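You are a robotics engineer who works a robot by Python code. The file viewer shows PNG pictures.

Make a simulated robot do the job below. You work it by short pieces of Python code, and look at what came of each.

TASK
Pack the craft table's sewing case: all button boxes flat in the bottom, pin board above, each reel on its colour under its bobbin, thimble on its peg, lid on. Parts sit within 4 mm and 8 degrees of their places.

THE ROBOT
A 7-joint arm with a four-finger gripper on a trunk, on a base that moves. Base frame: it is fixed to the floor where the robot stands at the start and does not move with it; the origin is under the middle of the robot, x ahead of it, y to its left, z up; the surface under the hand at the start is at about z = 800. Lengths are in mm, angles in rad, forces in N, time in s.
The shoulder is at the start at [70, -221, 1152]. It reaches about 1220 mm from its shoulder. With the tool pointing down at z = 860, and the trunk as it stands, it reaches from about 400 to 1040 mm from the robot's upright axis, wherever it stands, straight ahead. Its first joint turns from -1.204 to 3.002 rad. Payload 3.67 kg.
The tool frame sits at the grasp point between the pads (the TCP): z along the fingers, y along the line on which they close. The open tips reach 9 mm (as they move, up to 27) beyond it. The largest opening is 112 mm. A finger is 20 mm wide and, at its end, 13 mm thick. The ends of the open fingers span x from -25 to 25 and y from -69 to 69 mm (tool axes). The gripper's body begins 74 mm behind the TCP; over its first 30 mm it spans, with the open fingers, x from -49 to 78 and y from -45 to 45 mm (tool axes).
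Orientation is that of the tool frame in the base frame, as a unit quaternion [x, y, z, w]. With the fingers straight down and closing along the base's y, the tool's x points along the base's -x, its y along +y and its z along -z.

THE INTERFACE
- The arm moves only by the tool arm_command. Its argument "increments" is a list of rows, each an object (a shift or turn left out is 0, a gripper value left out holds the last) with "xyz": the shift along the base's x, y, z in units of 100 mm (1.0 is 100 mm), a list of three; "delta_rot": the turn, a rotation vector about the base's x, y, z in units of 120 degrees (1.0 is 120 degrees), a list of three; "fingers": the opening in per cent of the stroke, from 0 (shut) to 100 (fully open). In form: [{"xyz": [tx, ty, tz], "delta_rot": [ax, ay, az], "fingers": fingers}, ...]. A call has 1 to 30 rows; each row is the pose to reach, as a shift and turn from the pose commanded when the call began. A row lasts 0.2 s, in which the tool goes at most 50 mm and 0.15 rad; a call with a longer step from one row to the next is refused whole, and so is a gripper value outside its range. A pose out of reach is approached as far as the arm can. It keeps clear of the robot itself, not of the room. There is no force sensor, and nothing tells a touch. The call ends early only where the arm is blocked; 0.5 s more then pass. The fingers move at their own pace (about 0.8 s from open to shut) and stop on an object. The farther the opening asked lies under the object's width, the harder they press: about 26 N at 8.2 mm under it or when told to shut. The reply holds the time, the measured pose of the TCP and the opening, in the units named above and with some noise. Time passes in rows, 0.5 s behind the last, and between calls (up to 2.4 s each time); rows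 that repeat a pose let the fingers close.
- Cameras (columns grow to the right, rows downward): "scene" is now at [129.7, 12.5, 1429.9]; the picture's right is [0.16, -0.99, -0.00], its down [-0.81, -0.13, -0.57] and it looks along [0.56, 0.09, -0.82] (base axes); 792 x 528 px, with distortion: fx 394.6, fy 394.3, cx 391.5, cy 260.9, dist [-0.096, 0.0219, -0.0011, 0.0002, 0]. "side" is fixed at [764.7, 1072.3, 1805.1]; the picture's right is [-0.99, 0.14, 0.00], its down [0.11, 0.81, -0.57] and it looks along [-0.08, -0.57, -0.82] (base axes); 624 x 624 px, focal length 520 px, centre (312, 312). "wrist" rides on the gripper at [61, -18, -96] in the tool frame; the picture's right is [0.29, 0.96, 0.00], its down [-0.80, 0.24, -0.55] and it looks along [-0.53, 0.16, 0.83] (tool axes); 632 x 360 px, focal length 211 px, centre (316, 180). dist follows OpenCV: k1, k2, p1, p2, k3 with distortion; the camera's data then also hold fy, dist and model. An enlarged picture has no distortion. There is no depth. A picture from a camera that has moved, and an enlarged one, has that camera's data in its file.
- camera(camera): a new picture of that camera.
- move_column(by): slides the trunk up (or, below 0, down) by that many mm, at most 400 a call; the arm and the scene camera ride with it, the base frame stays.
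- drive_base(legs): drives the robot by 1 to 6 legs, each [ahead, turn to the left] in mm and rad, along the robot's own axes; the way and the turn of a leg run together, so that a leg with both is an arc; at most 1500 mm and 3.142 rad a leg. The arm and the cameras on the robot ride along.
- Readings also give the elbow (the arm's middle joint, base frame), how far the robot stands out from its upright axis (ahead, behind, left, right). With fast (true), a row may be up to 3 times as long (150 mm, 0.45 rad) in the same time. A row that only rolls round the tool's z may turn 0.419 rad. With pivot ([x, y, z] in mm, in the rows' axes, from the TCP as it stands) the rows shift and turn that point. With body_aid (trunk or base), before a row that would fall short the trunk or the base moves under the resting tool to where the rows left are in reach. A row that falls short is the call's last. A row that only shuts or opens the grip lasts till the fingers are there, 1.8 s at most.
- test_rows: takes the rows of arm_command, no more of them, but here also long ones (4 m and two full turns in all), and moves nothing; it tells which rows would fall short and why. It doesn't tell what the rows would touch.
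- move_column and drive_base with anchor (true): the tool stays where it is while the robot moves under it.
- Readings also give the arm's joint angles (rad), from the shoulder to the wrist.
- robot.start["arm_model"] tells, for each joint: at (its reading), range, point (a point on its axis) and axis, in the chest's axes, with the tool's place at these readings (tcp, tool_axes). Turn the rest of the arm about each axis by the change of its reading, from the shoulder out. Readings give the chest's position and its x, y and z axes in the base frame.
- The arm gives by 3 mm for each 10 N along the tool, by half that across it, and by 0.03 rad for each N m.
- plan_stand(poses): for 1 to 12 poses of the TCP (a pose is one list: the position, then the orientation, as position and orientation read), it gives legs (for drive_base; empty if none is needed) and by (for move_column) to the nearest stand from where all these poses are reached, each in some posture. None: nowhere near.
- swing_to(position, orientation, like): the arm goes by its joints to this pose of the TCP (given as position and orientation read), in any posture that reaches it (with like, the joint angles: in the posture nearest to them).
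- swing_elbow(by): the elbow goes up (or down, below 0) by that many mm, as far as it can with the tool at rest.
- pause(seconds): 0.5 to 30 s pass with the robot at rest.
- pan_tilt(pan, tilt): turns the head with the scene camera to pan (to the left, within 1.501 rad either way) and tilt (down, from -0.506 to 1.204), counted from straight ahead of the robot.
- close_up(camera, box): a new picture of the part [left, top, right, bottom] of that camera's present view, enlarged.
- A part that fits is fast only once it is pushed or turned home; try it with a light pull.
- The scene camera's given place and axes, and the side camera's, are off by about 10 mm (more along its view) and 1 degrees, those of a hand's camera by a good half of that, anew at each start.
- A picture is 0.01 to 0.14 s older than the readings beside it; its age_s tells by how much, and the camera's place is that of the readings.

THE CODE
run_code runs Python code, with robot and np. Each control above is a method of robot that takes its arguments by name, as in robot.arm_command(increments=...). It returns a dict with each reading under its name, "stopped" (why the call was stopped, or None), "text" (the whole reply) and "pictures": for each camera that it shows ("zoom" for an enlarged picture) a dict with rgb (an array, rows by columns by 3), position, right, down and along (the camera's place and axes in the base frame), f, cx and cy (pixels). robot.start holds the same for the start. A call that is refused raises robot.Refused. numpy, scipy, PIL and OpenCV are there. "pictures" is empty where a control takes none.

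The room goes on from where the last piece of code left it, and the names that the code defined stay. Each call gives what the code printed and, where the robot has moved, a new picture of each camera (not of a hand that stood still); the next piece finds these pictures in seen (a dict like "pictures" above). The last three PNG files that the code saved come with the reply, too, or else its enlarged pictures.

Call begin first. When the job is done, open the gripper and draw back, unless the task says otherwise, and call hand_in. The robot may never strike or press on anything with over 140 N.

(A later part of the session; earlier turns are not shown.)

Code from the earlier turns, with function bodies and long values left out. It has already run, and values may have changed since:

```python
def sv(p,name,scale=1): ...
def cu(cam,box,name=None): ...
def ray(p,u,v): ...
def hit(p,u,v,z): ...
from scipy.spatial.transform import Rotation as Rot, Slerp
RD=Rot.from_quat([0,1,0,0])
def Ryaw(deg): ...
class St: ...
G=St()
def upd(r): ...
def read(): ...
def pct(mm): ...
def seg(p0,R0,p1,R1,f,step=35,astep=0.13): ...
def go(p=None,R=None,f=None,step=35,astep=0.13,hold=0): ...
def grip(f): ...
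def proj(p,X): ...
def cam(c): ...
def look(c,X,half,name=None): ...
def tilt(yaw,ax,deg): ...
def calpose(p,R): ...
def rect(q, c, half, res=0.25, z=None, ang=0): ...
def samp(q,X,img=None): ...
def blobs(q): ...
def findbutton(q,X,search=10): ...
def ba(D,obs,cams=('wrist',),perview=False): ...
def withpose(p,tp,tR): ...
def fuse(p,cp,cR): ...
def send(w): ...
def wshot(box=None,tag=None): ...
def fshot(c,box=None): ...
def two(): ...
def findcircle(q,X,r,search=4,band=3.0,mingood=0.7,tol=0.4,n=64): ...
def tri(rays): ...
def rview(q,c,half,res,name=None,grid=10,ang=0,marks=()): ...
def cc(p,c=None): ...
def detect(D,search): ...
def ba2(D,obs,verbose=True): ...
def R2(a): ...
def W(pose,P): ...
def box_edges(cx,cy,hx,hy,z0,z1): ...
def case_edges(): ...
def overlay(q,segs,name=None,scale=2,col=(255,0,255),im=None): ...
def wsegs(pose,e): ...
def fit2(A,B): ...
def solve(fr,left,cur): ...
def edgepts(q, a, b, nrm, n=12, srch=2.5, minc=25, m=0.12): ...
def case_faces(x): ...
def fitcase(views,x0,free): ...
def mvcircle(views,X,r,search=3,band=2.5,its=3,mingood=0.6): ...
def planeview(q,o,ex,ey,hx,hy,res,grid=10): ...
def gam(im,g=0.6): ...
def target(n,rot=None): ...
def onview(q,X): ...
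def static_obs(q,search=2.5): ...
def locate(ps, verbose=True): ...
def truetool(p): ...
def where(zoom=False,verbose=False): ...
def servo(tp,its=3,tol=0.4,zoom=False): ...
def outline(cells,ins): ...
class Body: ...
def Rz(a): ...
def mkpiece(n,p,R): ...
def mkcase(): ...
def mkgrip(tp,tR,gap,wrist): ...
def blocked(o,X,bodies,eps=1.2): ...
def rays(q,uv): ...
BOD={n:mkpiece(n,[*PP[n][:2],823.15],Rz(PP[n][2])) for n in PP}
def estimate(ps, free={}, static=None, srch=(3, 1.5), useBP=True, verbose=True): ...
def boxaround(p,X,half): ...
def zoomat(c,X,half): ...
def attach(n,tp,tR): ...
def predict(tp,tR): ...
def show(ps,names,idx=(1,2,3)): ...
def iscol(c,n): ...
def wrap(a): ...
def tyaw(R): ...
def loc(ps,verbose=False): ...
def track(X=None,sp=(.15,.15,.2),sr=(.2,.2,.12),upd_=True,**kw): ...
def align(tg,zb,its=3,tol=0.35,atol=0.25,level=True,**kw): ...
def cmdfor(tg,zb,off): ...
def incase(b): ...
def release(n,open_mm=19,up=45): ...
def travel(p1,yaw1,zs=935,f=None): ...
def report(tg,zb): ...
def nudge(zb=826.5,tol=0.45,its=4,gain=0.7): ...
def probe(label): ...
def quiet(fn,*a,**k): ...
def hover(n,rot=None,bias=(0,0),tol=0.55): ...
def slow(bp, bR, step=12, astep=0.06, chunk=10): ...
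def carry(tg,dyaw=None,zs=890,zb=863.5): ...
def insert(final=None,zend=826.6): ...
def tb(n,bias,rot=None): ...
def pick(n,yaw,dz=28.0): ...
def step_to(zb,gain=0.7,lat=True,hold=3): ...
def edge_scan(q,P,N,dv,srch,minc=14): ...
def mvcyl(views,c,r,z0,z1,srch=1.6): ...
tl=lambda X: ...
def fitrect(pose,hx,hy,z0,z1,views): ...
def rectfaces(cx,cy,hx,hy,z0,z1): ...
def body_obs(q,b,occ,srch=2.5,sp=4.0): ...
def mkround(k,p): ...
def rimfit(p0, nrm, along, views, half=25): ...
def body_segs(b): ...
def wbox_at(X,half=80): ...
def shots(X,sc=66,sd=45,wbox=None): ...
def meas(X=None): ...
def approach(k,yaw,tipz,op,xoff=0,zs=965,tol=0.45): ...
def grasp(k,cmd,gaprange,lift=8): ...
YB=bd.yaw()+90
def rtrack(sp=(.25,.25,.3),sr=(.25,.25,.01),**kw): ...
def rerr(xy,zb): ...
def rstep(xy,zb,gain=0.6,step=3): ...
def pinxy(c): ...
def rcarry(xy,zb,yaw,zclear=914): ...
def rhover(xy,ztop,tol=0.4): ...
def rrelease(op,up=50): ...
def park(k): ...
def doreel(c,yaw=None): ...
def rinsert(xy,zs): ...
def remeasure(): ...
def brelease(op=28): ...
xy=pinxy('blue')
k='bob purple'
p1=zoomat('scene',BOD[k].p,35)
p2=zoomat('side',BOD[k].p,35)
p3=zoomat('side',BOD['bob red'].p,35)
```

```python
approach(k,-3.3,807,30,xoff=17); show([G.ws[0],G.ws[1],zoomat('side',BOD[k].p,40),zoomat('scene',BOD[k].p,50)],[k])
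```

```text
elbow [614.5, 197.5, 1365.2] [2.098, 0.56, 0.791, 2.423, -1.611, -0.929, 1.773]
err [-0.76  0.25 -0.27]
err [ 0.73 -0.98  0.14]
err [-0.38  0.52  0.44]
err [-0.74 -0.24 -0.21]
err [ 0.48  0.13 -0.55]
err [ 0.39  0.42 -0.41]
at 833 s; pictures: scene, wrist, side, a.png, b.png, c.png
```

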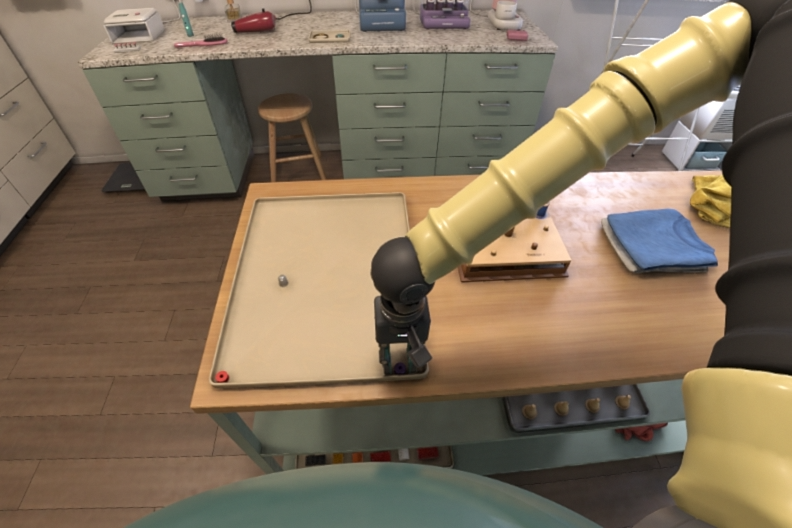

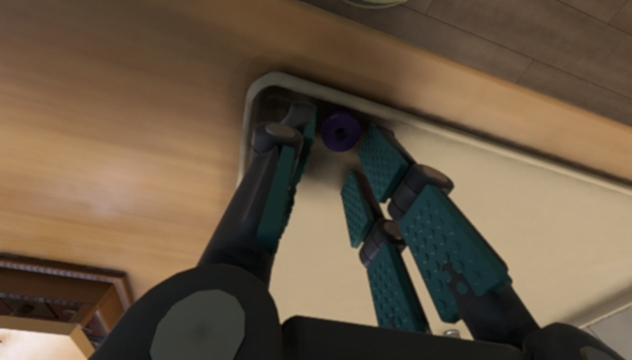

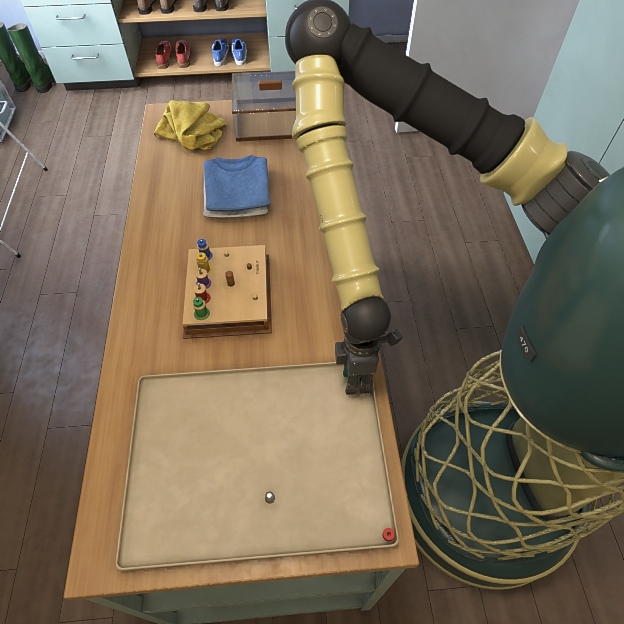

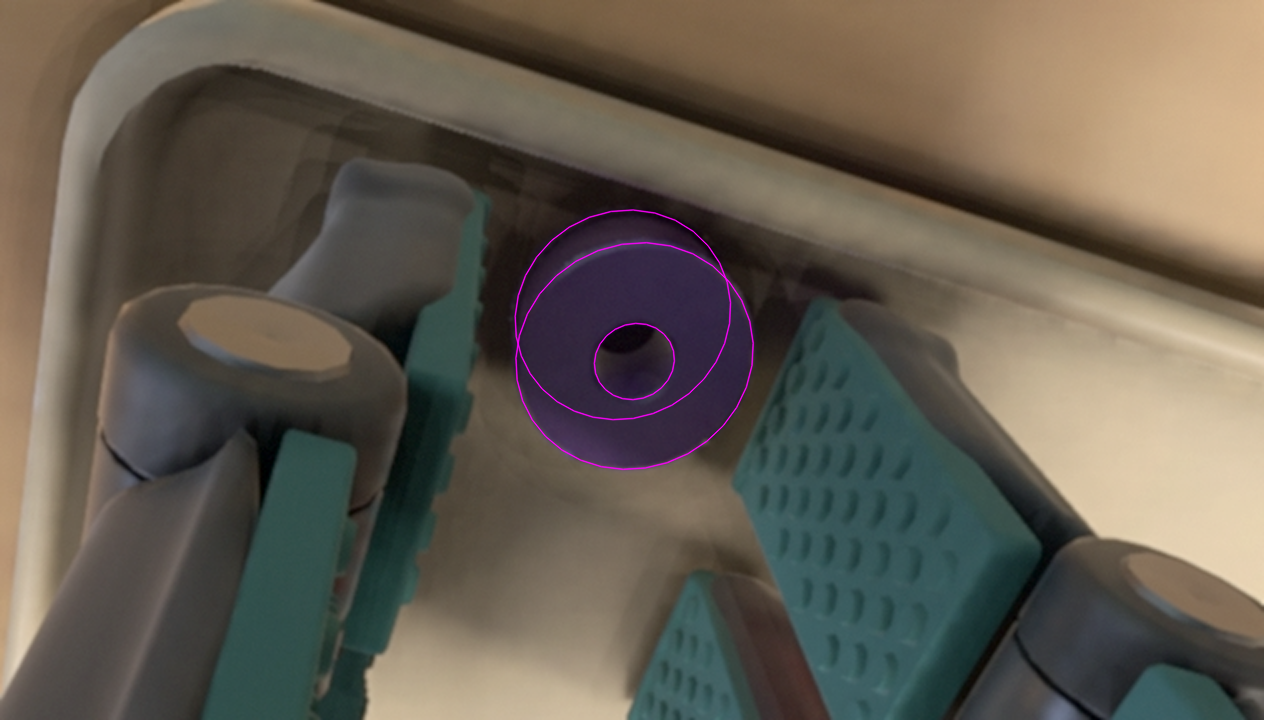

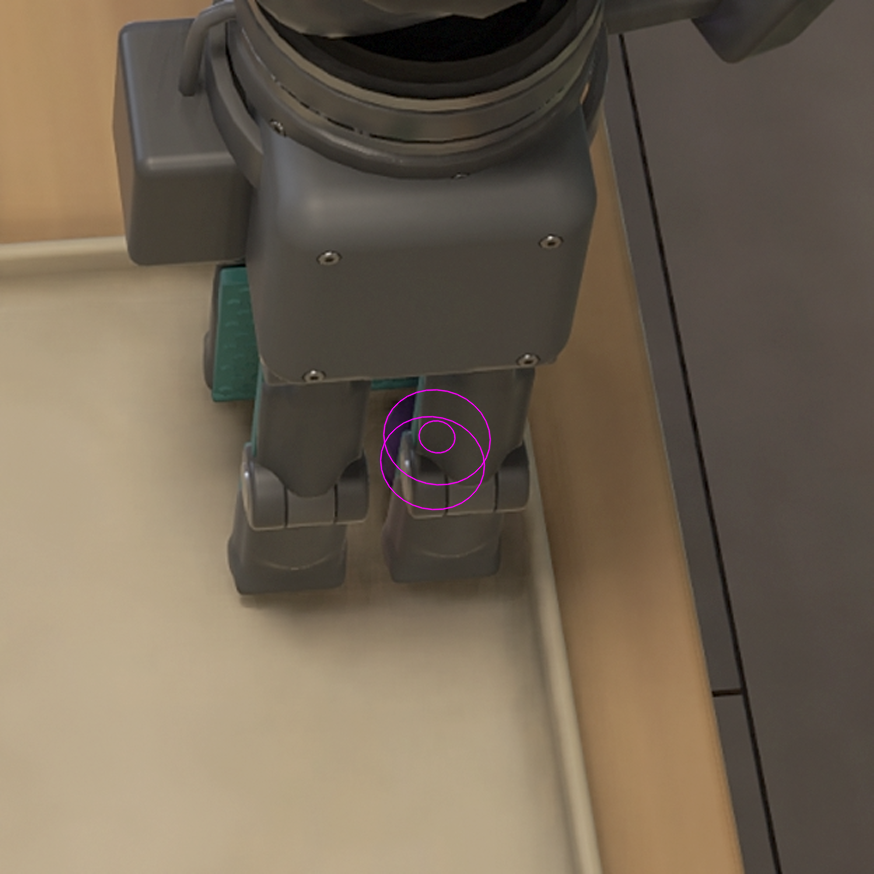

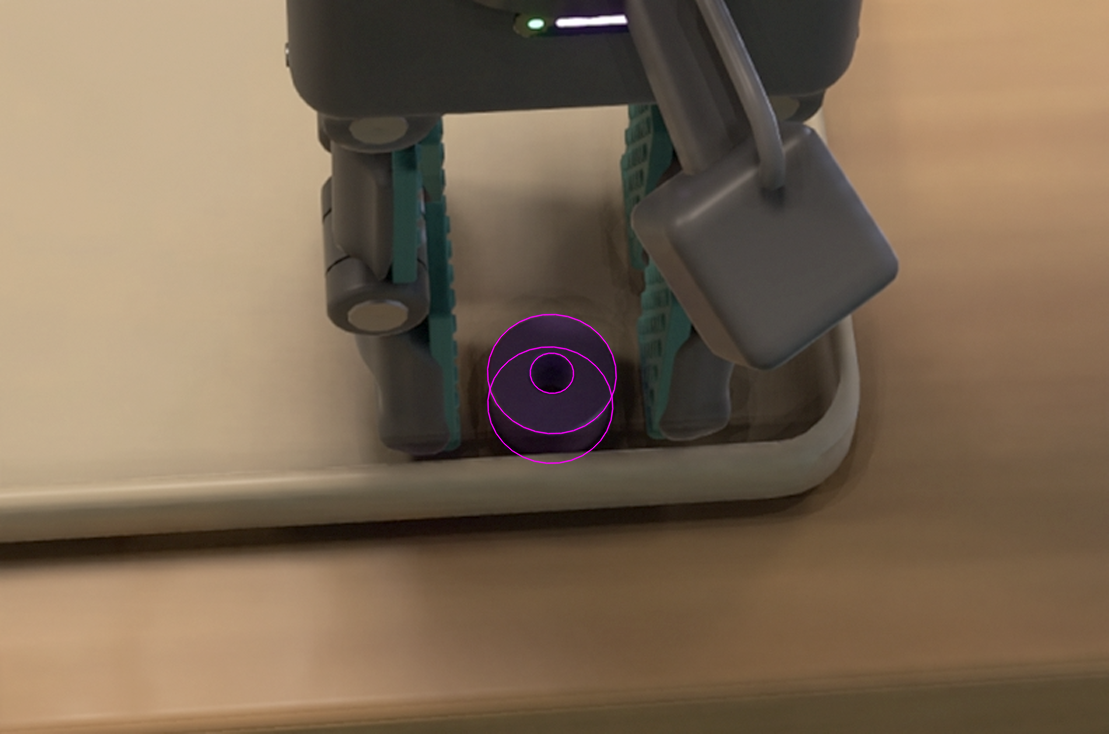

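```python
ps=grasp(k,0,(18.5,22)); show(ps,[k],idx=(1,))
```

```text
gap 20.8
   bob purple [580.44 584.86 822.55] yaw 0.02 tilt [-0.68 -0.1 ] moved [ 0.22 -0.22 -0.14] sd [0.4  0.41 0.44] [1.41 1.38 0.01]
   {'wr:bob purple': ((28, 0), 0.28), 'sc:bob purple': ((4, 0), 0.16)}
   in hand [16.27 -0.22 20.  ] relyaw 3.45 tool [596.72 584.05 842.52] cmd-true [ 0.32 -0.82 -0.67] gap 20.8
at 835 s; pictures: scene, wrist, side, a.png
```

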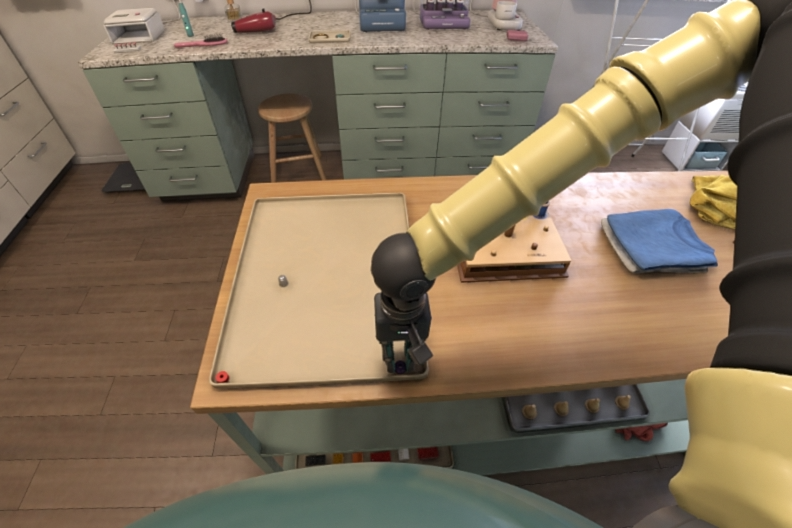

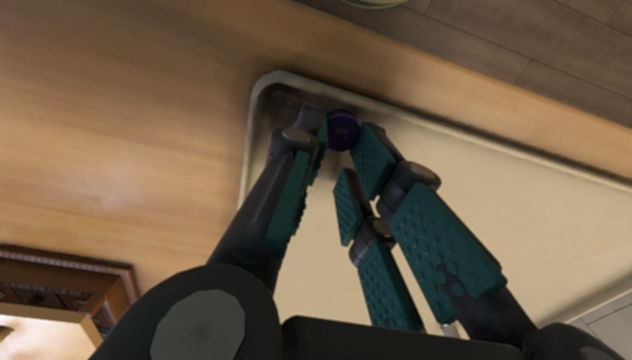

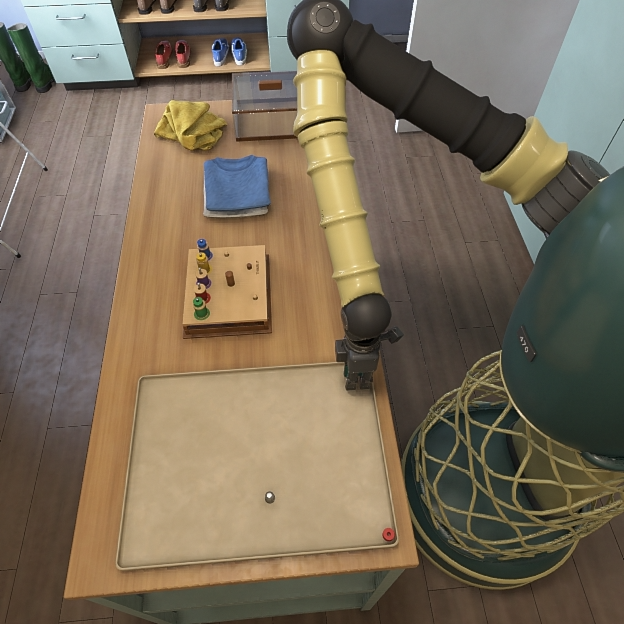

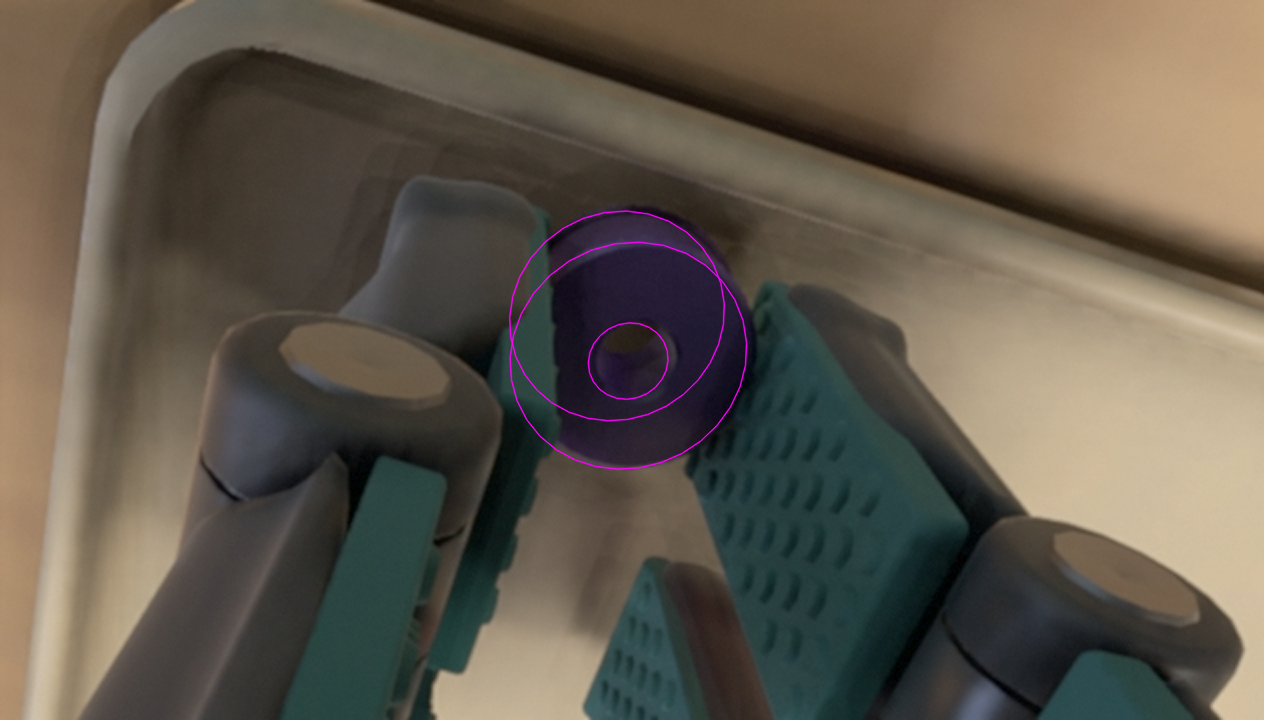

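```python
G.hp=np.array([16.7,0.4,19.8]); G.hR=RD.inv()*Rz(3.3); xy=pinxy('purple'); print(xy)
rcarry(xy,914,YB); rhover(xy,906); show(G.ps,[k])
```

```text
[907.8  300.49]
gaps [20.8, 20.8]
gaps [20.8, 20.8, 20.8]
elbow [526.3, 64.6, 1305.1] [2.077, 0.897, 0.874, 1.702, -1.288, -1.257, -0.84]
 ERR [-0.53 -0.05 -1.38] tilt [ 0.04 -0.11] hp [17.25 -0.01 18.54] gap 20.8
 ERR [-1.15 -0.11 -0.24] tilt [ 0.16 -0.09] hp [17.34 -0.21 18.23] gap 20.8
 ERR [ 0.05 -0.39  0.43] tilt [ 0.13 -0.15] hp [17.27  0.06 18.41] gap 20.8
   bob purple [907.77 300.85 918.57] yaw 89.51 tilt [ 0.13 -0.15] moved [-0.18  0.14 -0.26] sd [0.13 0.11 0.14] [0.25 0.25 0.01]
   {'wr:bob purple': ((28, 0), 0.12), 'si:bob purple': ((12, 0), 0.04)}
   in hand [17.27  0.06 18.41] relyaw 3.28 tool [908.97 318.04 937.01] cmd-true [-0.85 -1.03  0.27] gap 20.8
at 852 s; pictures: scene, wrist, side, a.png, b.png, c.png
```

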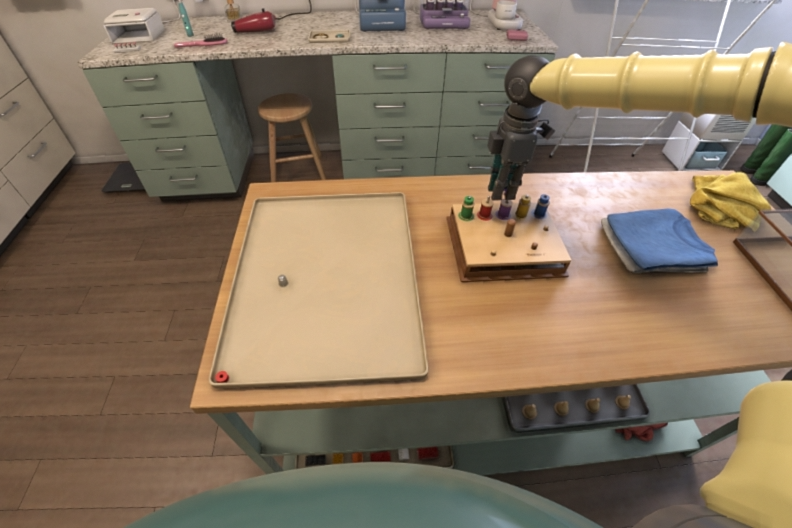

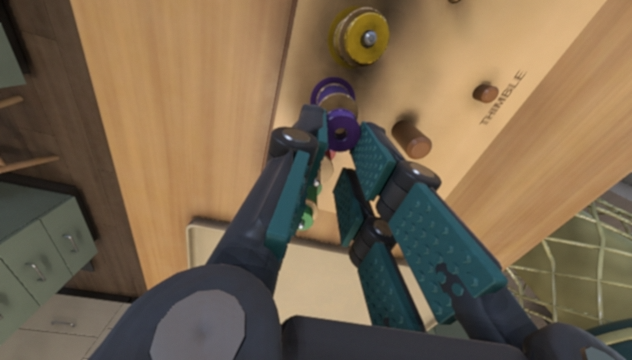

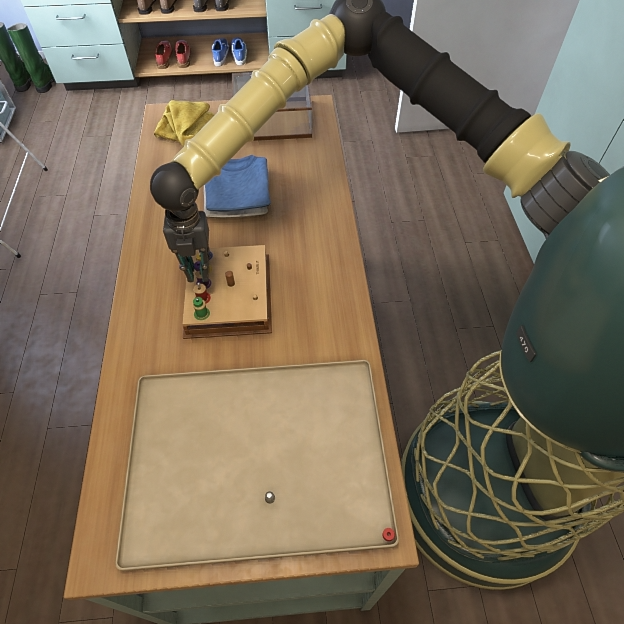

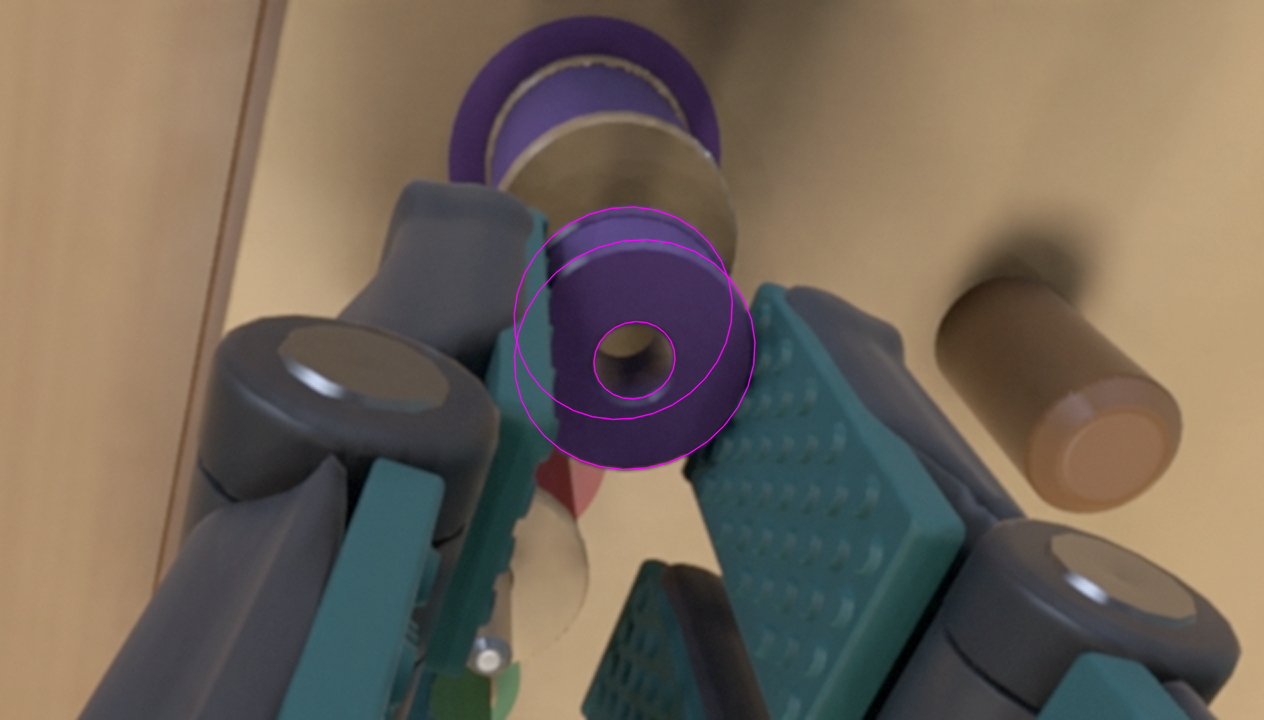

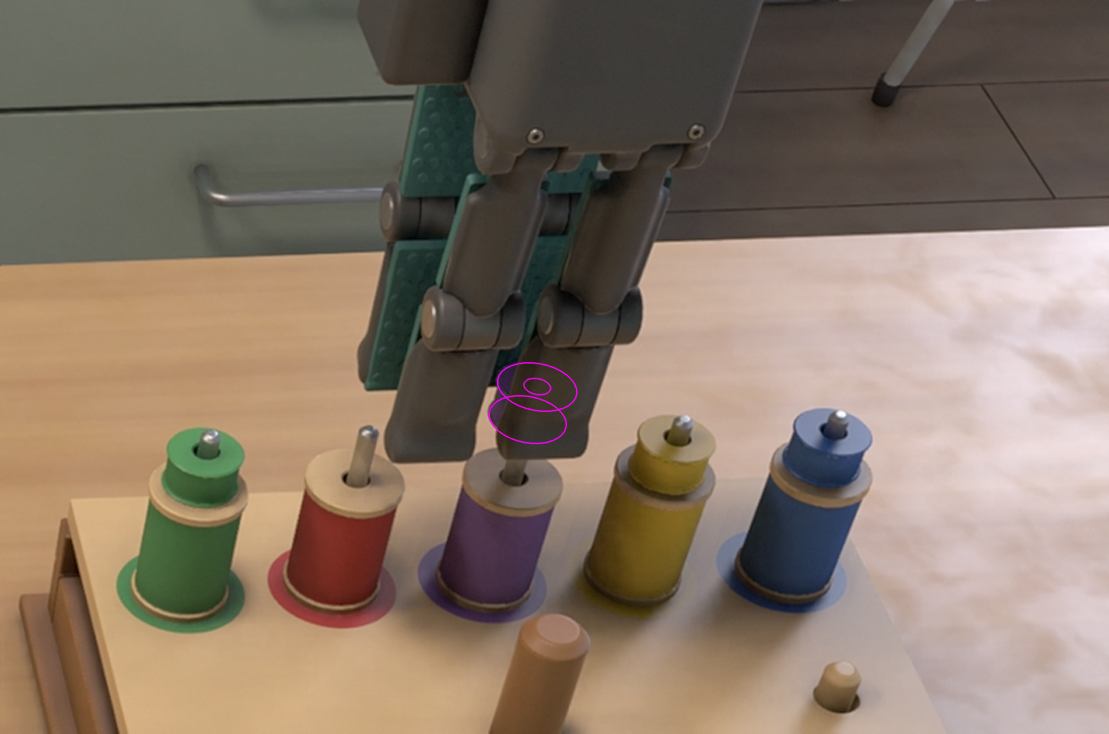

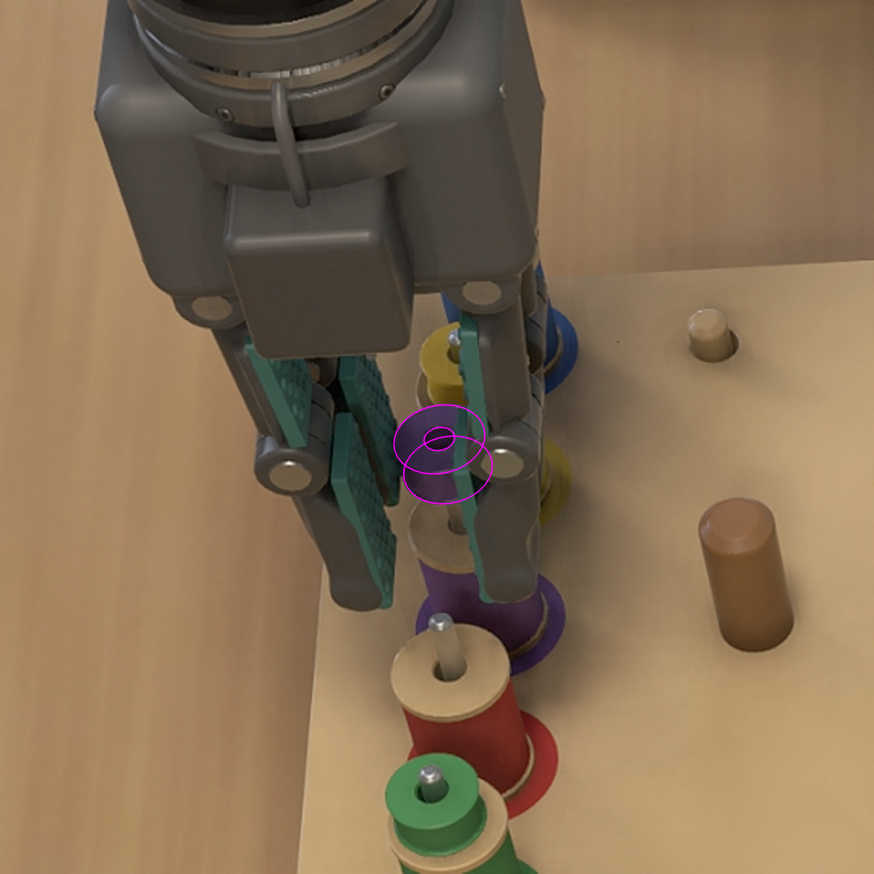

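```python
if rinsert(xy,(902.5,896,889)):
    brelease(); show(G.ps,[k],idx=(2,3)); park(k)
```

```text
ERR [ 0.2  -0.38 -0.28] tilt [ 0.11 -0.14] hp [17.28  0.14 18.64] gap 20.8
 ERR [0.4  0.96 0.54] tilt [ 0.14 -0.08] hp [17.26 -0.03 18.4 ] gap 20.8
 ERR [-0.06 -0.44 -0.4 ] tilt [0.08 0.04] hp [17.27  0.27 18.65] gap 20.8
   bob purple [907.93 301.15 899.1 ] yaw -0.00 tilt [-0.51  0.07] moved [ 0.06  0.21 -1.8 ] sd [0.08 0.12 0.14] [0.44 0.42 0.01]
   board [855.76 304.22 849.91] yaw -3.99 tilt [0. 0.] moved [-0.22  0.11 -0.01] sd [0.06 0.1  0.05] [0.01 0.01 0.06]
   {'wr:board': ((110, 0), 0.19), 'wr:bob purple': ((62, 2), 0.27), 'sc:board': ((96, 0), 0.08), 'sc:bob purple': ((36, 1), 0.12), 'si:board': ((75, 0), 0.09), 'si:bob purple': ((29, 1), 0.11)}
bob purple on board [52.26  0.56 49.2 ] board [ -1.22  -0.43 849.91  -0.4 ]
at 860 s; pictures: scene, wrist, side, a.png, b.png
```

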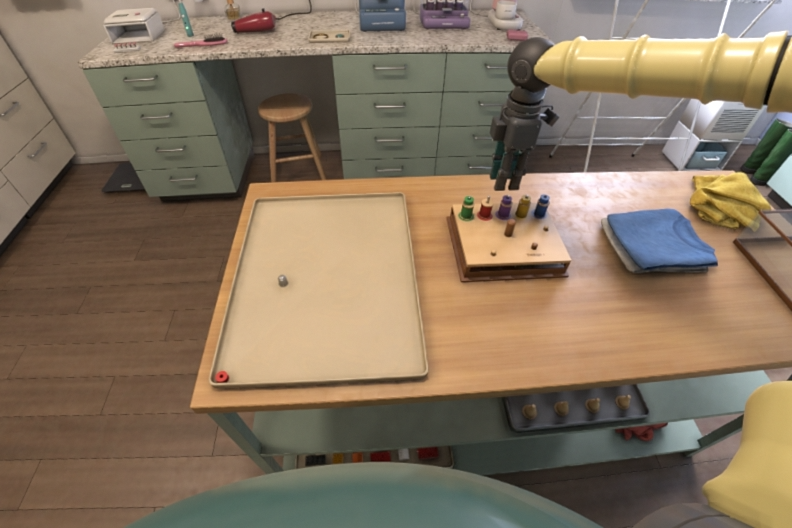

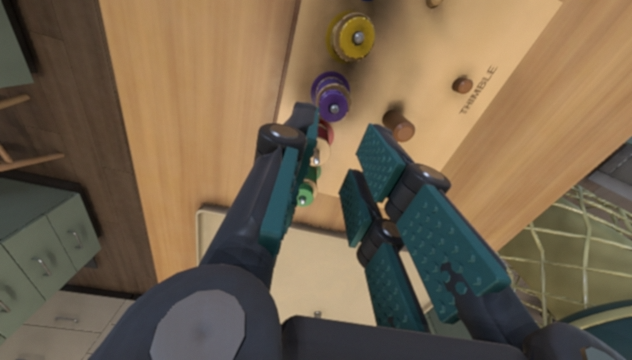

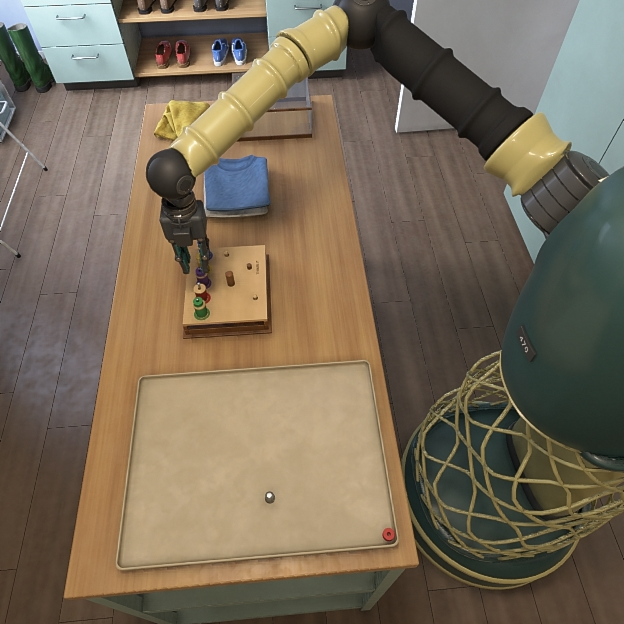

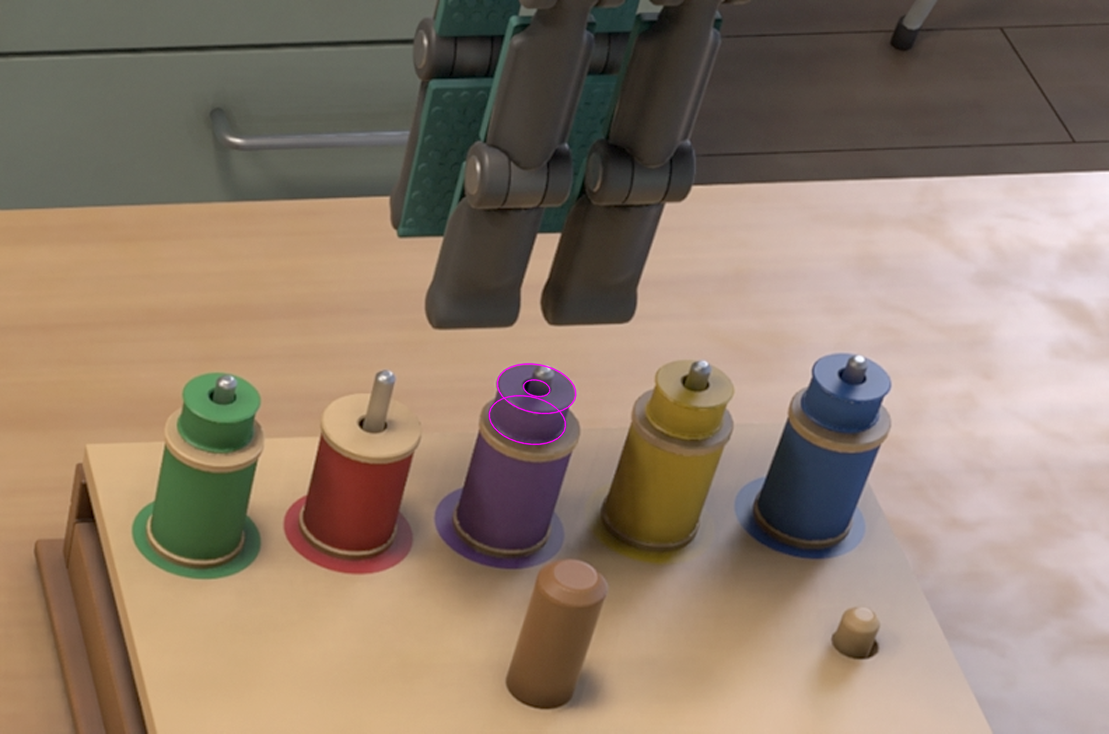

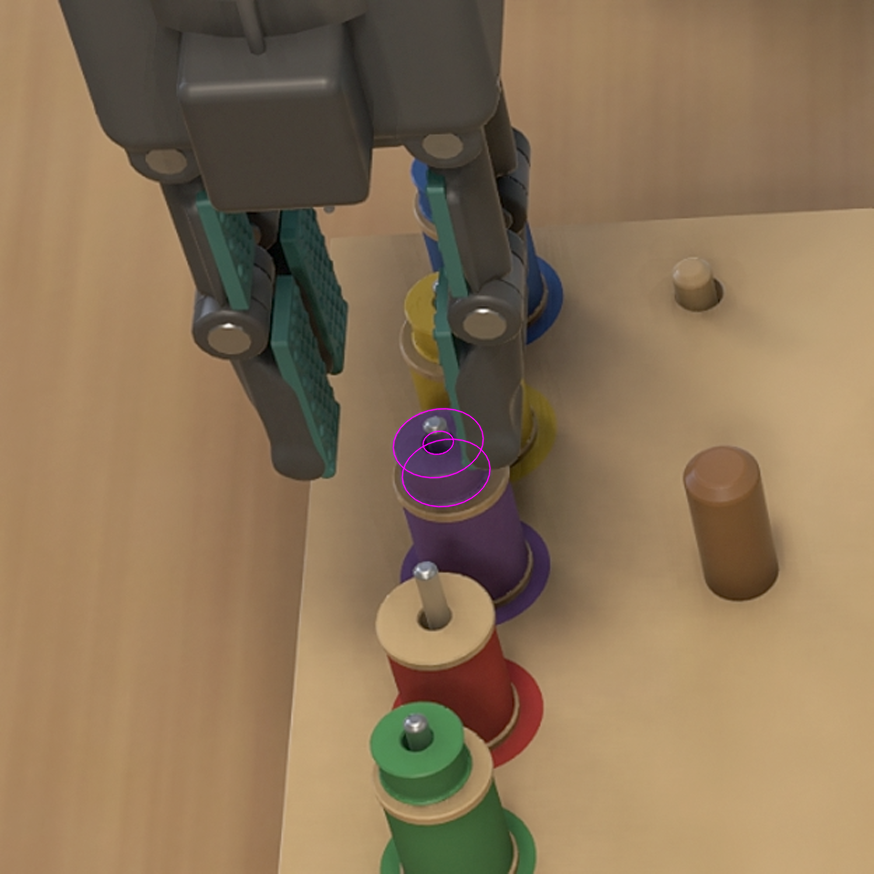

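```python
k='bob red'; b=BOD[k]; G.held=None
YD=-48; Rt=Ryaw(YD)*Rot.from_euler('y',-20,degrees=True); CP=np.array([24.3,0,27.3])
u=-Ryaw(YD).apply([1,0,0]); print('drag dir',u,Rt.apply([1,0,0]),Rt.apply([0,0,1]))
c0=b.p-1.5*u
tcp=c0+[0,0,8]-Rt.apply(CP); print(tcp)
travel(np.r_[tcp[:2],900],YD,zs=965,f=0)
d=(tcp-[0,0,10]-G.cp)/100; rv=np.degrees((Rt*G.cR.inv()).as_rotvec())/120
print(robot.test_rows(increments=[{'delta_rot':list(rv)},{'xyz':list(d),'delta_rot':list(rv)},{'xyz':list(d+0.6*u),'delta_rot':list(rv)}])['text'])
go(np.r_[tcp[:2],885],Rt,astep=0.08,step=10); go(tcp+[0,0,4],step=8,hold=3); print(G.r['elbow'],G.r['joint angles'],G.gap)
meas(b.p); print('off',G.off,'edge',G.tp+G.tR.apply(CP)-b.p)
show([G.ws[0],G.ws[1],zoomat('side',b.p,40),zoomat('scene',b.p,40)],[k])
```

```text
drag dir [ 0.67 -0.74 -0.  ] [-0.63  0.7  -0.34] [ 0.23 -0.25 -0.94]
[605.63 884.33 857.16]
elbow [607.9, 553.2, 1472.6] [2.272, -0.143, 0.925, 2.019, -1.019, -0.71, 2.512]
every row is in reach
[615.0, 623.0, 1425.9] [2.182, -0.276, 0.97, 1.979, -1.311, -1.03, 2.826] 0.1
off [-0.41 -0.42  0.1 ] edge [-0.48  1.62 11.9 ]
at 871 s; pictures: scene, wrist, side, a.png, b.png, c.png
```

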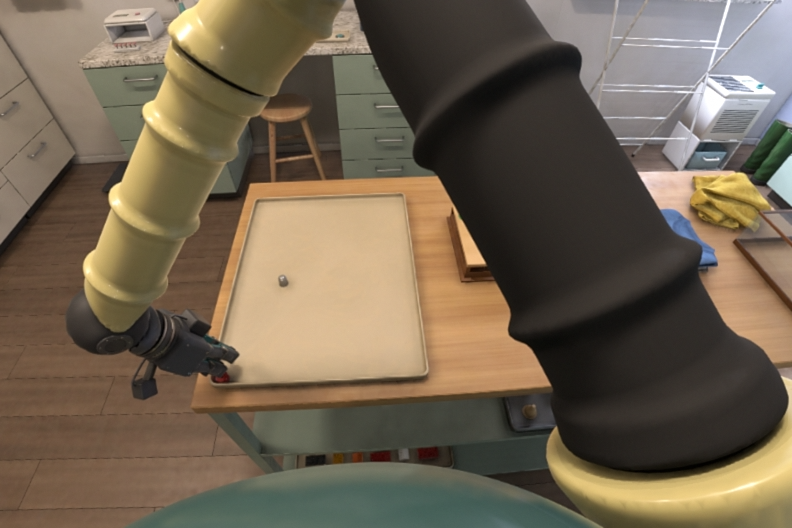

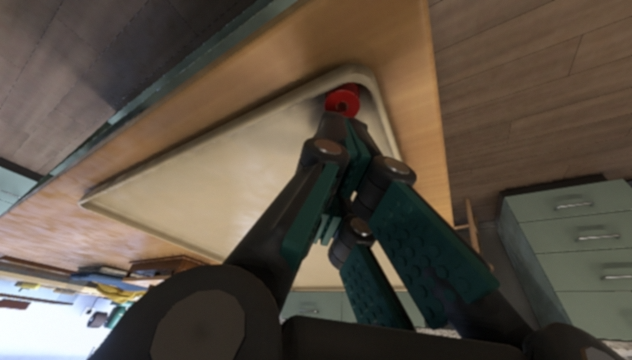

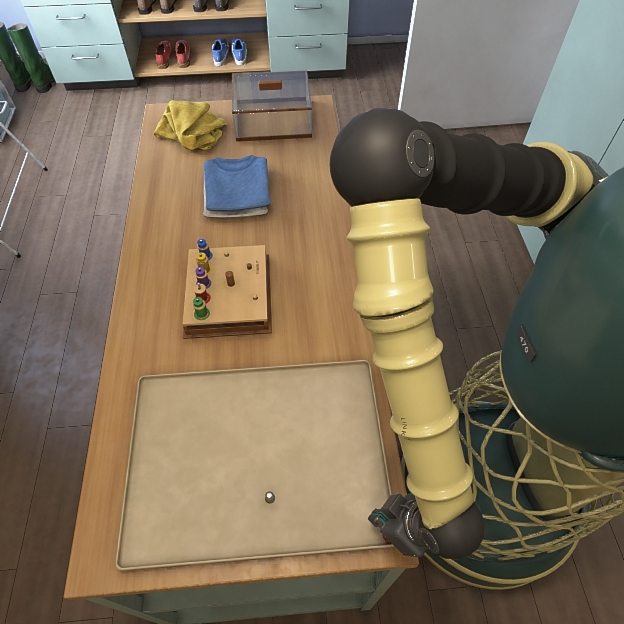

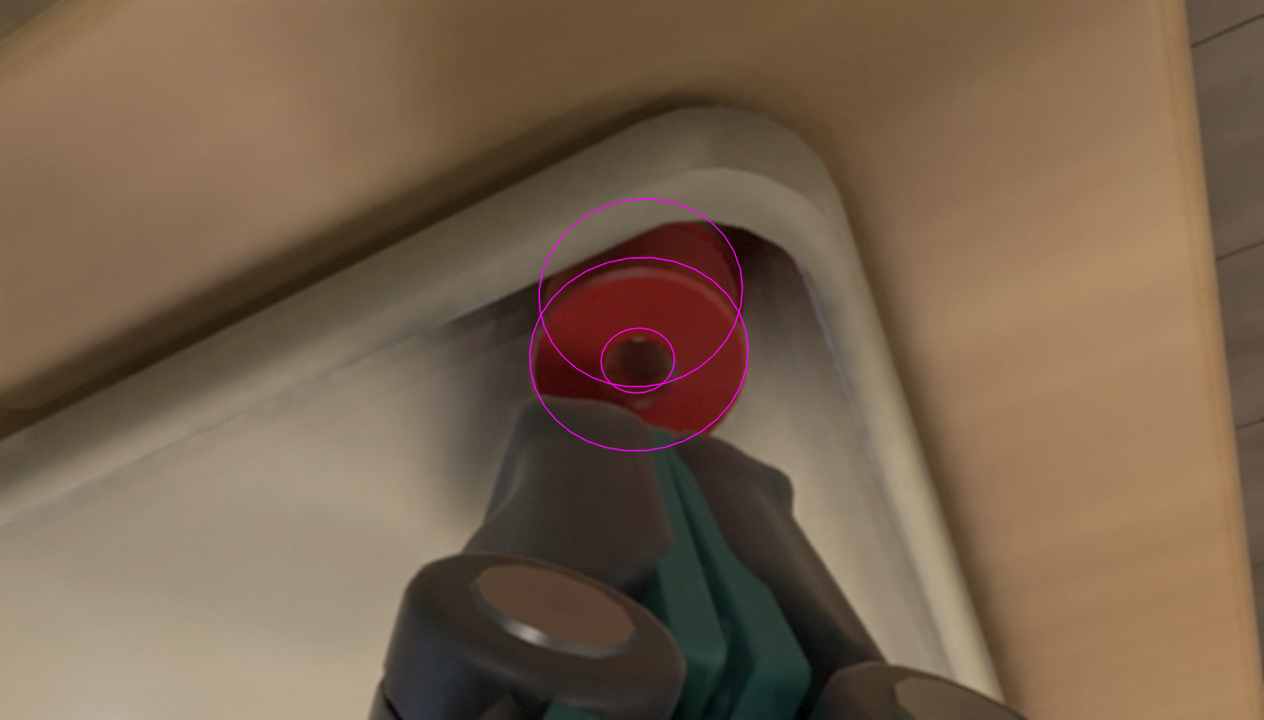

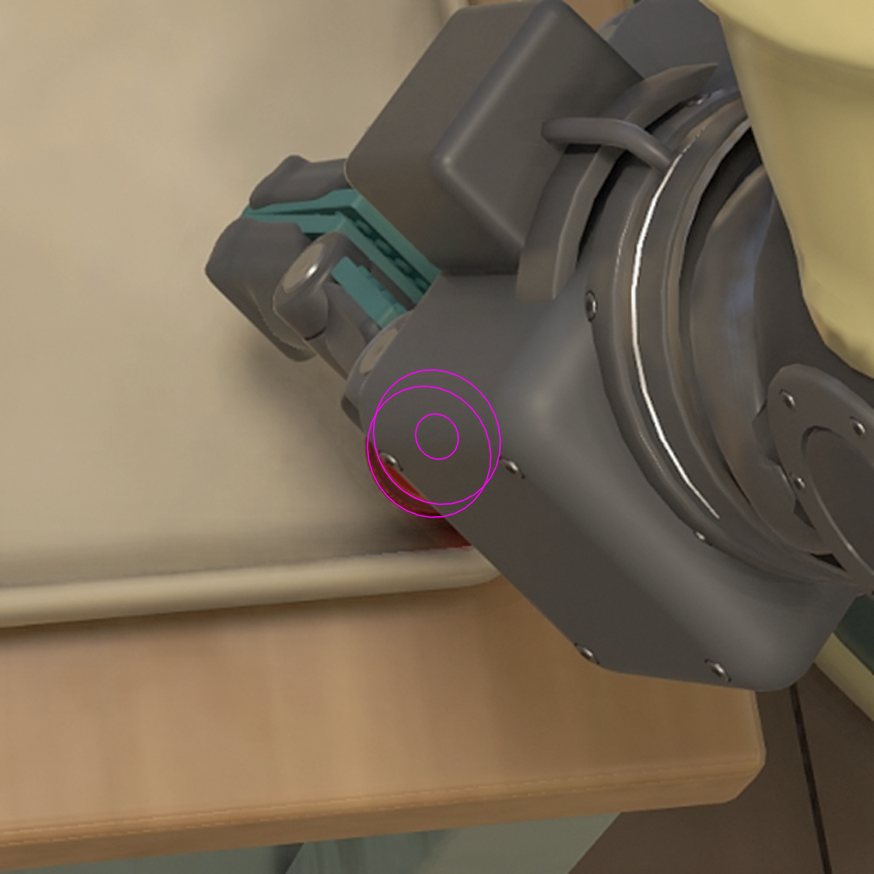

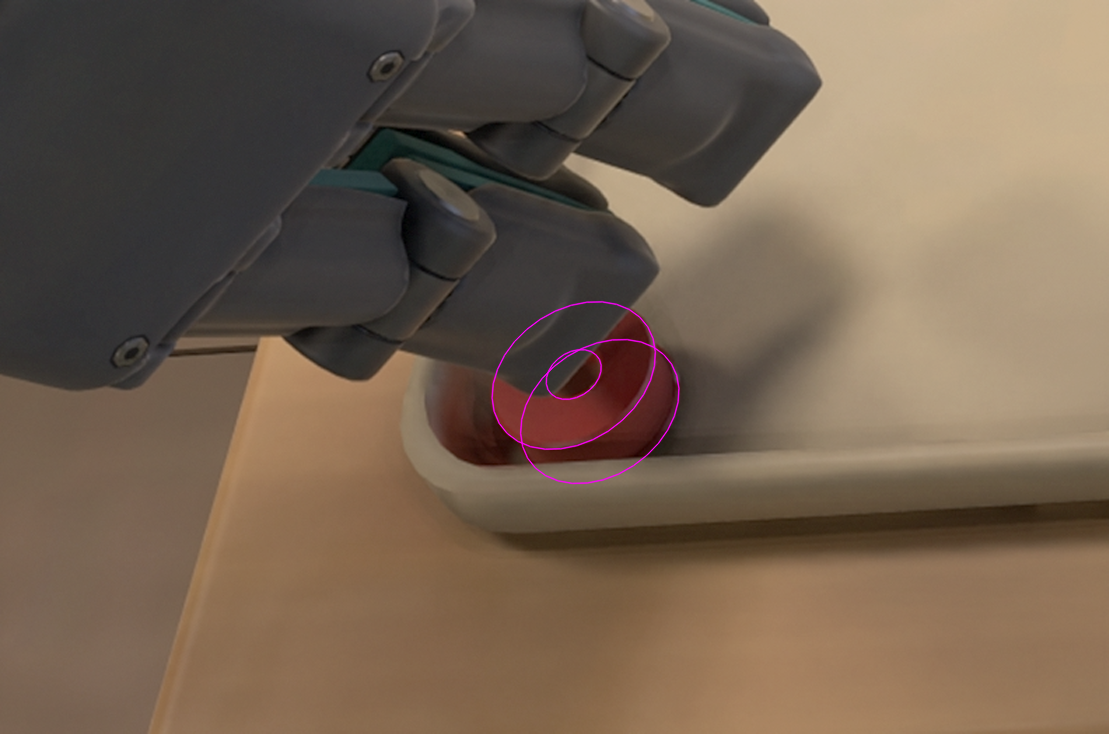

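```python
def edge(): return G.tp+G.tR.apply(CP)
e=c0-edge(); go(G.cp+[e[0]+0.4*u[0],e[1]+0.4*u[1],e[2]+3],step=3,hold=3); meas(b.p); print('edge',edge()-b.p,'cmd-read',G.cp-G.p)
e=c0-edge(); go(G.cp+[0.5*e[0],0.5*e[1],e[2]-1.2],step=1.5,hold=3); meas(b.p); print('edge',edge()-b.p,'cmd-read',G.cp-G.p,'off',G.off)
w1=G.ws[1]
go(G.cp+10*u,step=1.5,hold=3); print('cmd-read',G.cp-G.p)
w2=wshot(wbox_at(b.p+10*u,105)); s2=zoomat('scene',b.p+8*u,40)
sv(gam(w1['rgb'],0.75),'a.png'); sv(gam(w2['rgb'],0.75),'b.png'); show([s2],[k],idx=(0,)) if False else None
q=dict(cc(s2)); q['rgb']=gam(q['rgb'],.75); overlay(q,body_segs(b),'c.png',1.4)
```

```text
edge [-0.17  0.56  3.86] cmd-read [-0.83 -0.27 -1.33]
edge [-0.53  1.19 -1.26] cmd-read [-0.54  0.01 -0.39] off [-1.04 -0.52 -0.71]
cmd-read [ 0.45 -1.42 -0.79]
at 876 s; pictures: scene, wrist, side, a.png, b.png, c.png
```

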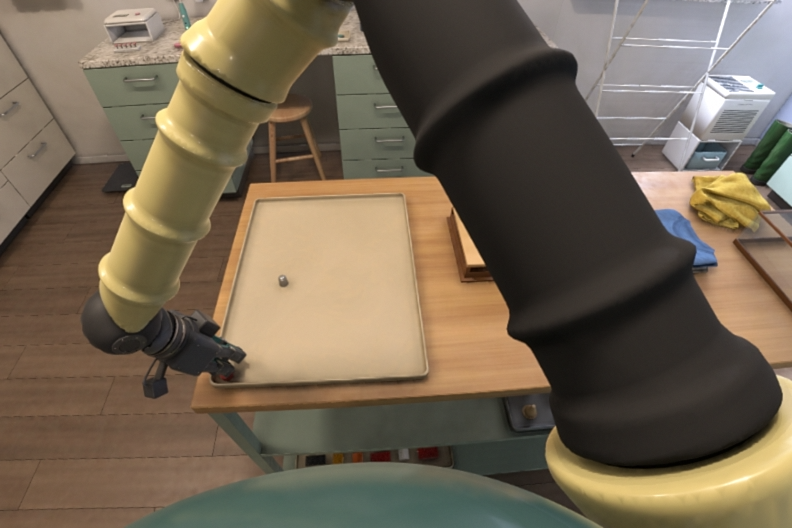

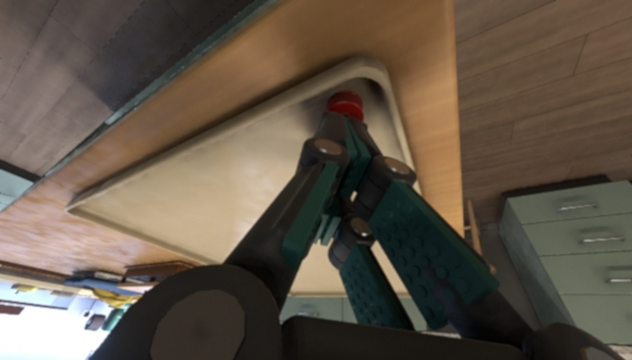

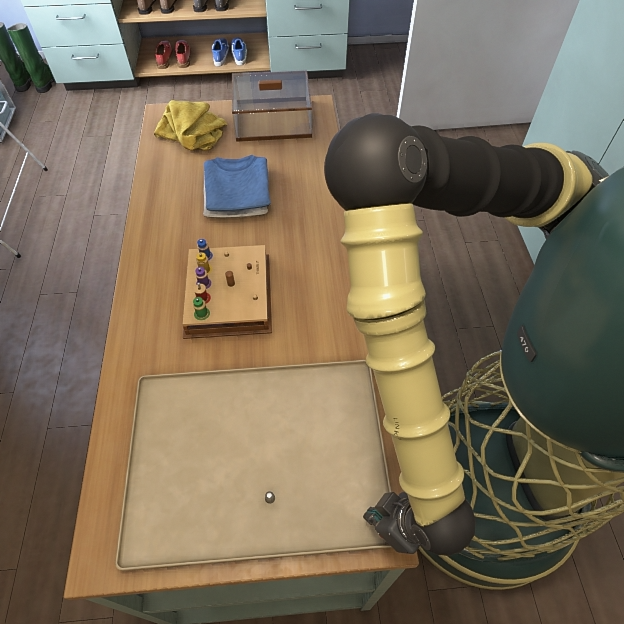

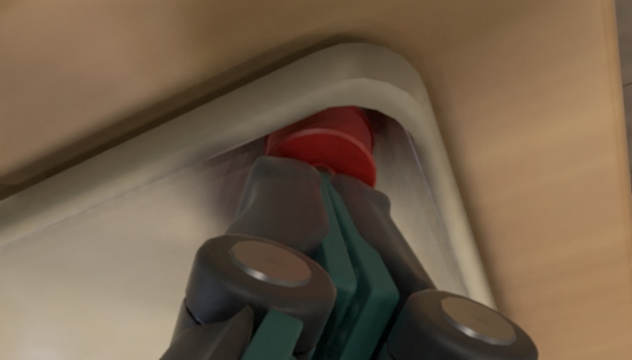

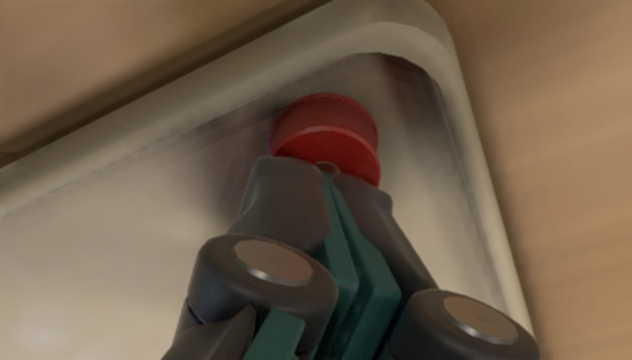

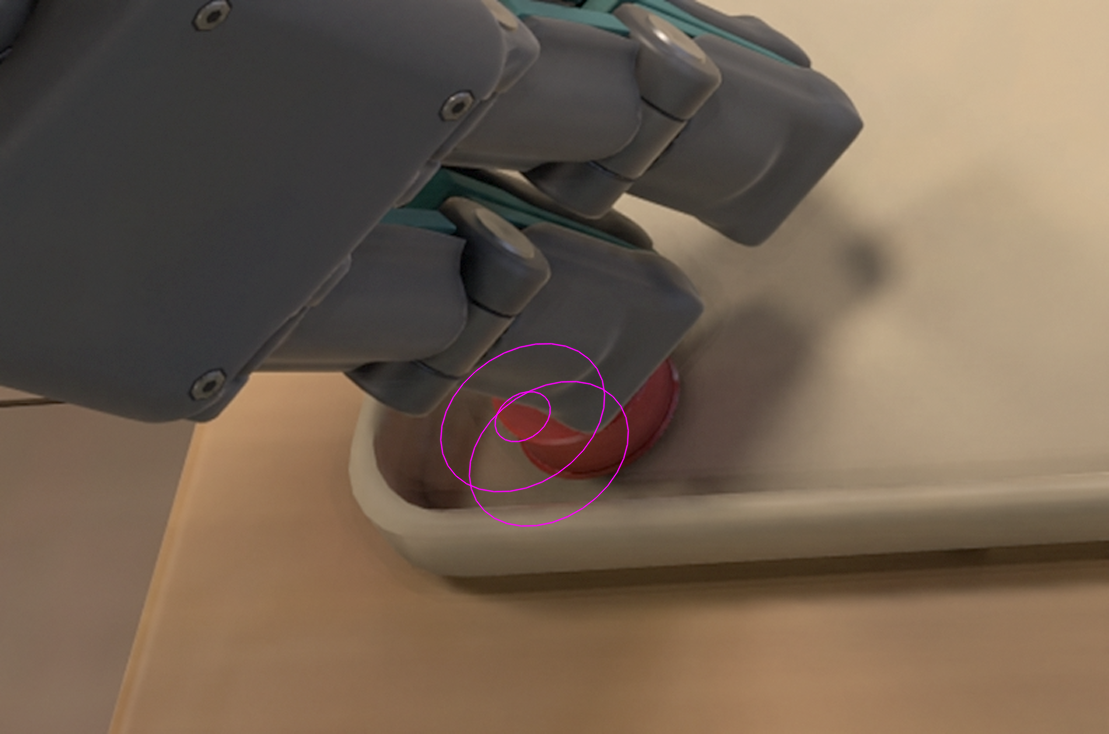

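```python
go(G.cp+38*u,step=2,hold=2); print('cmd-read',G.cp-G.p)
go(G.cp+[0,0,25],step=4); travel([720,760,930],20,zs=930)
b.p=b.p+46*u
p1=zoomat('scene',b.p,45); p2=zoomat('side',b.p,45)
rview(cc(p1),b.p,60,0.15,'a.png',10); rview(cc(p2),b.p,60,0.15,'b.png',10); print(b.p)
```

```text
cmd-read [ 0.38 -0.46 -0.69]
elbow [663.4, 338.9, 1379.4] [2.054, 0.279, 1.037, 1.998, -1.26, -1.051, 1.175]
[628.38 859.07 815.2 ]
at 887 s; pictures: scene, wrist, side, a.png, b.png
```

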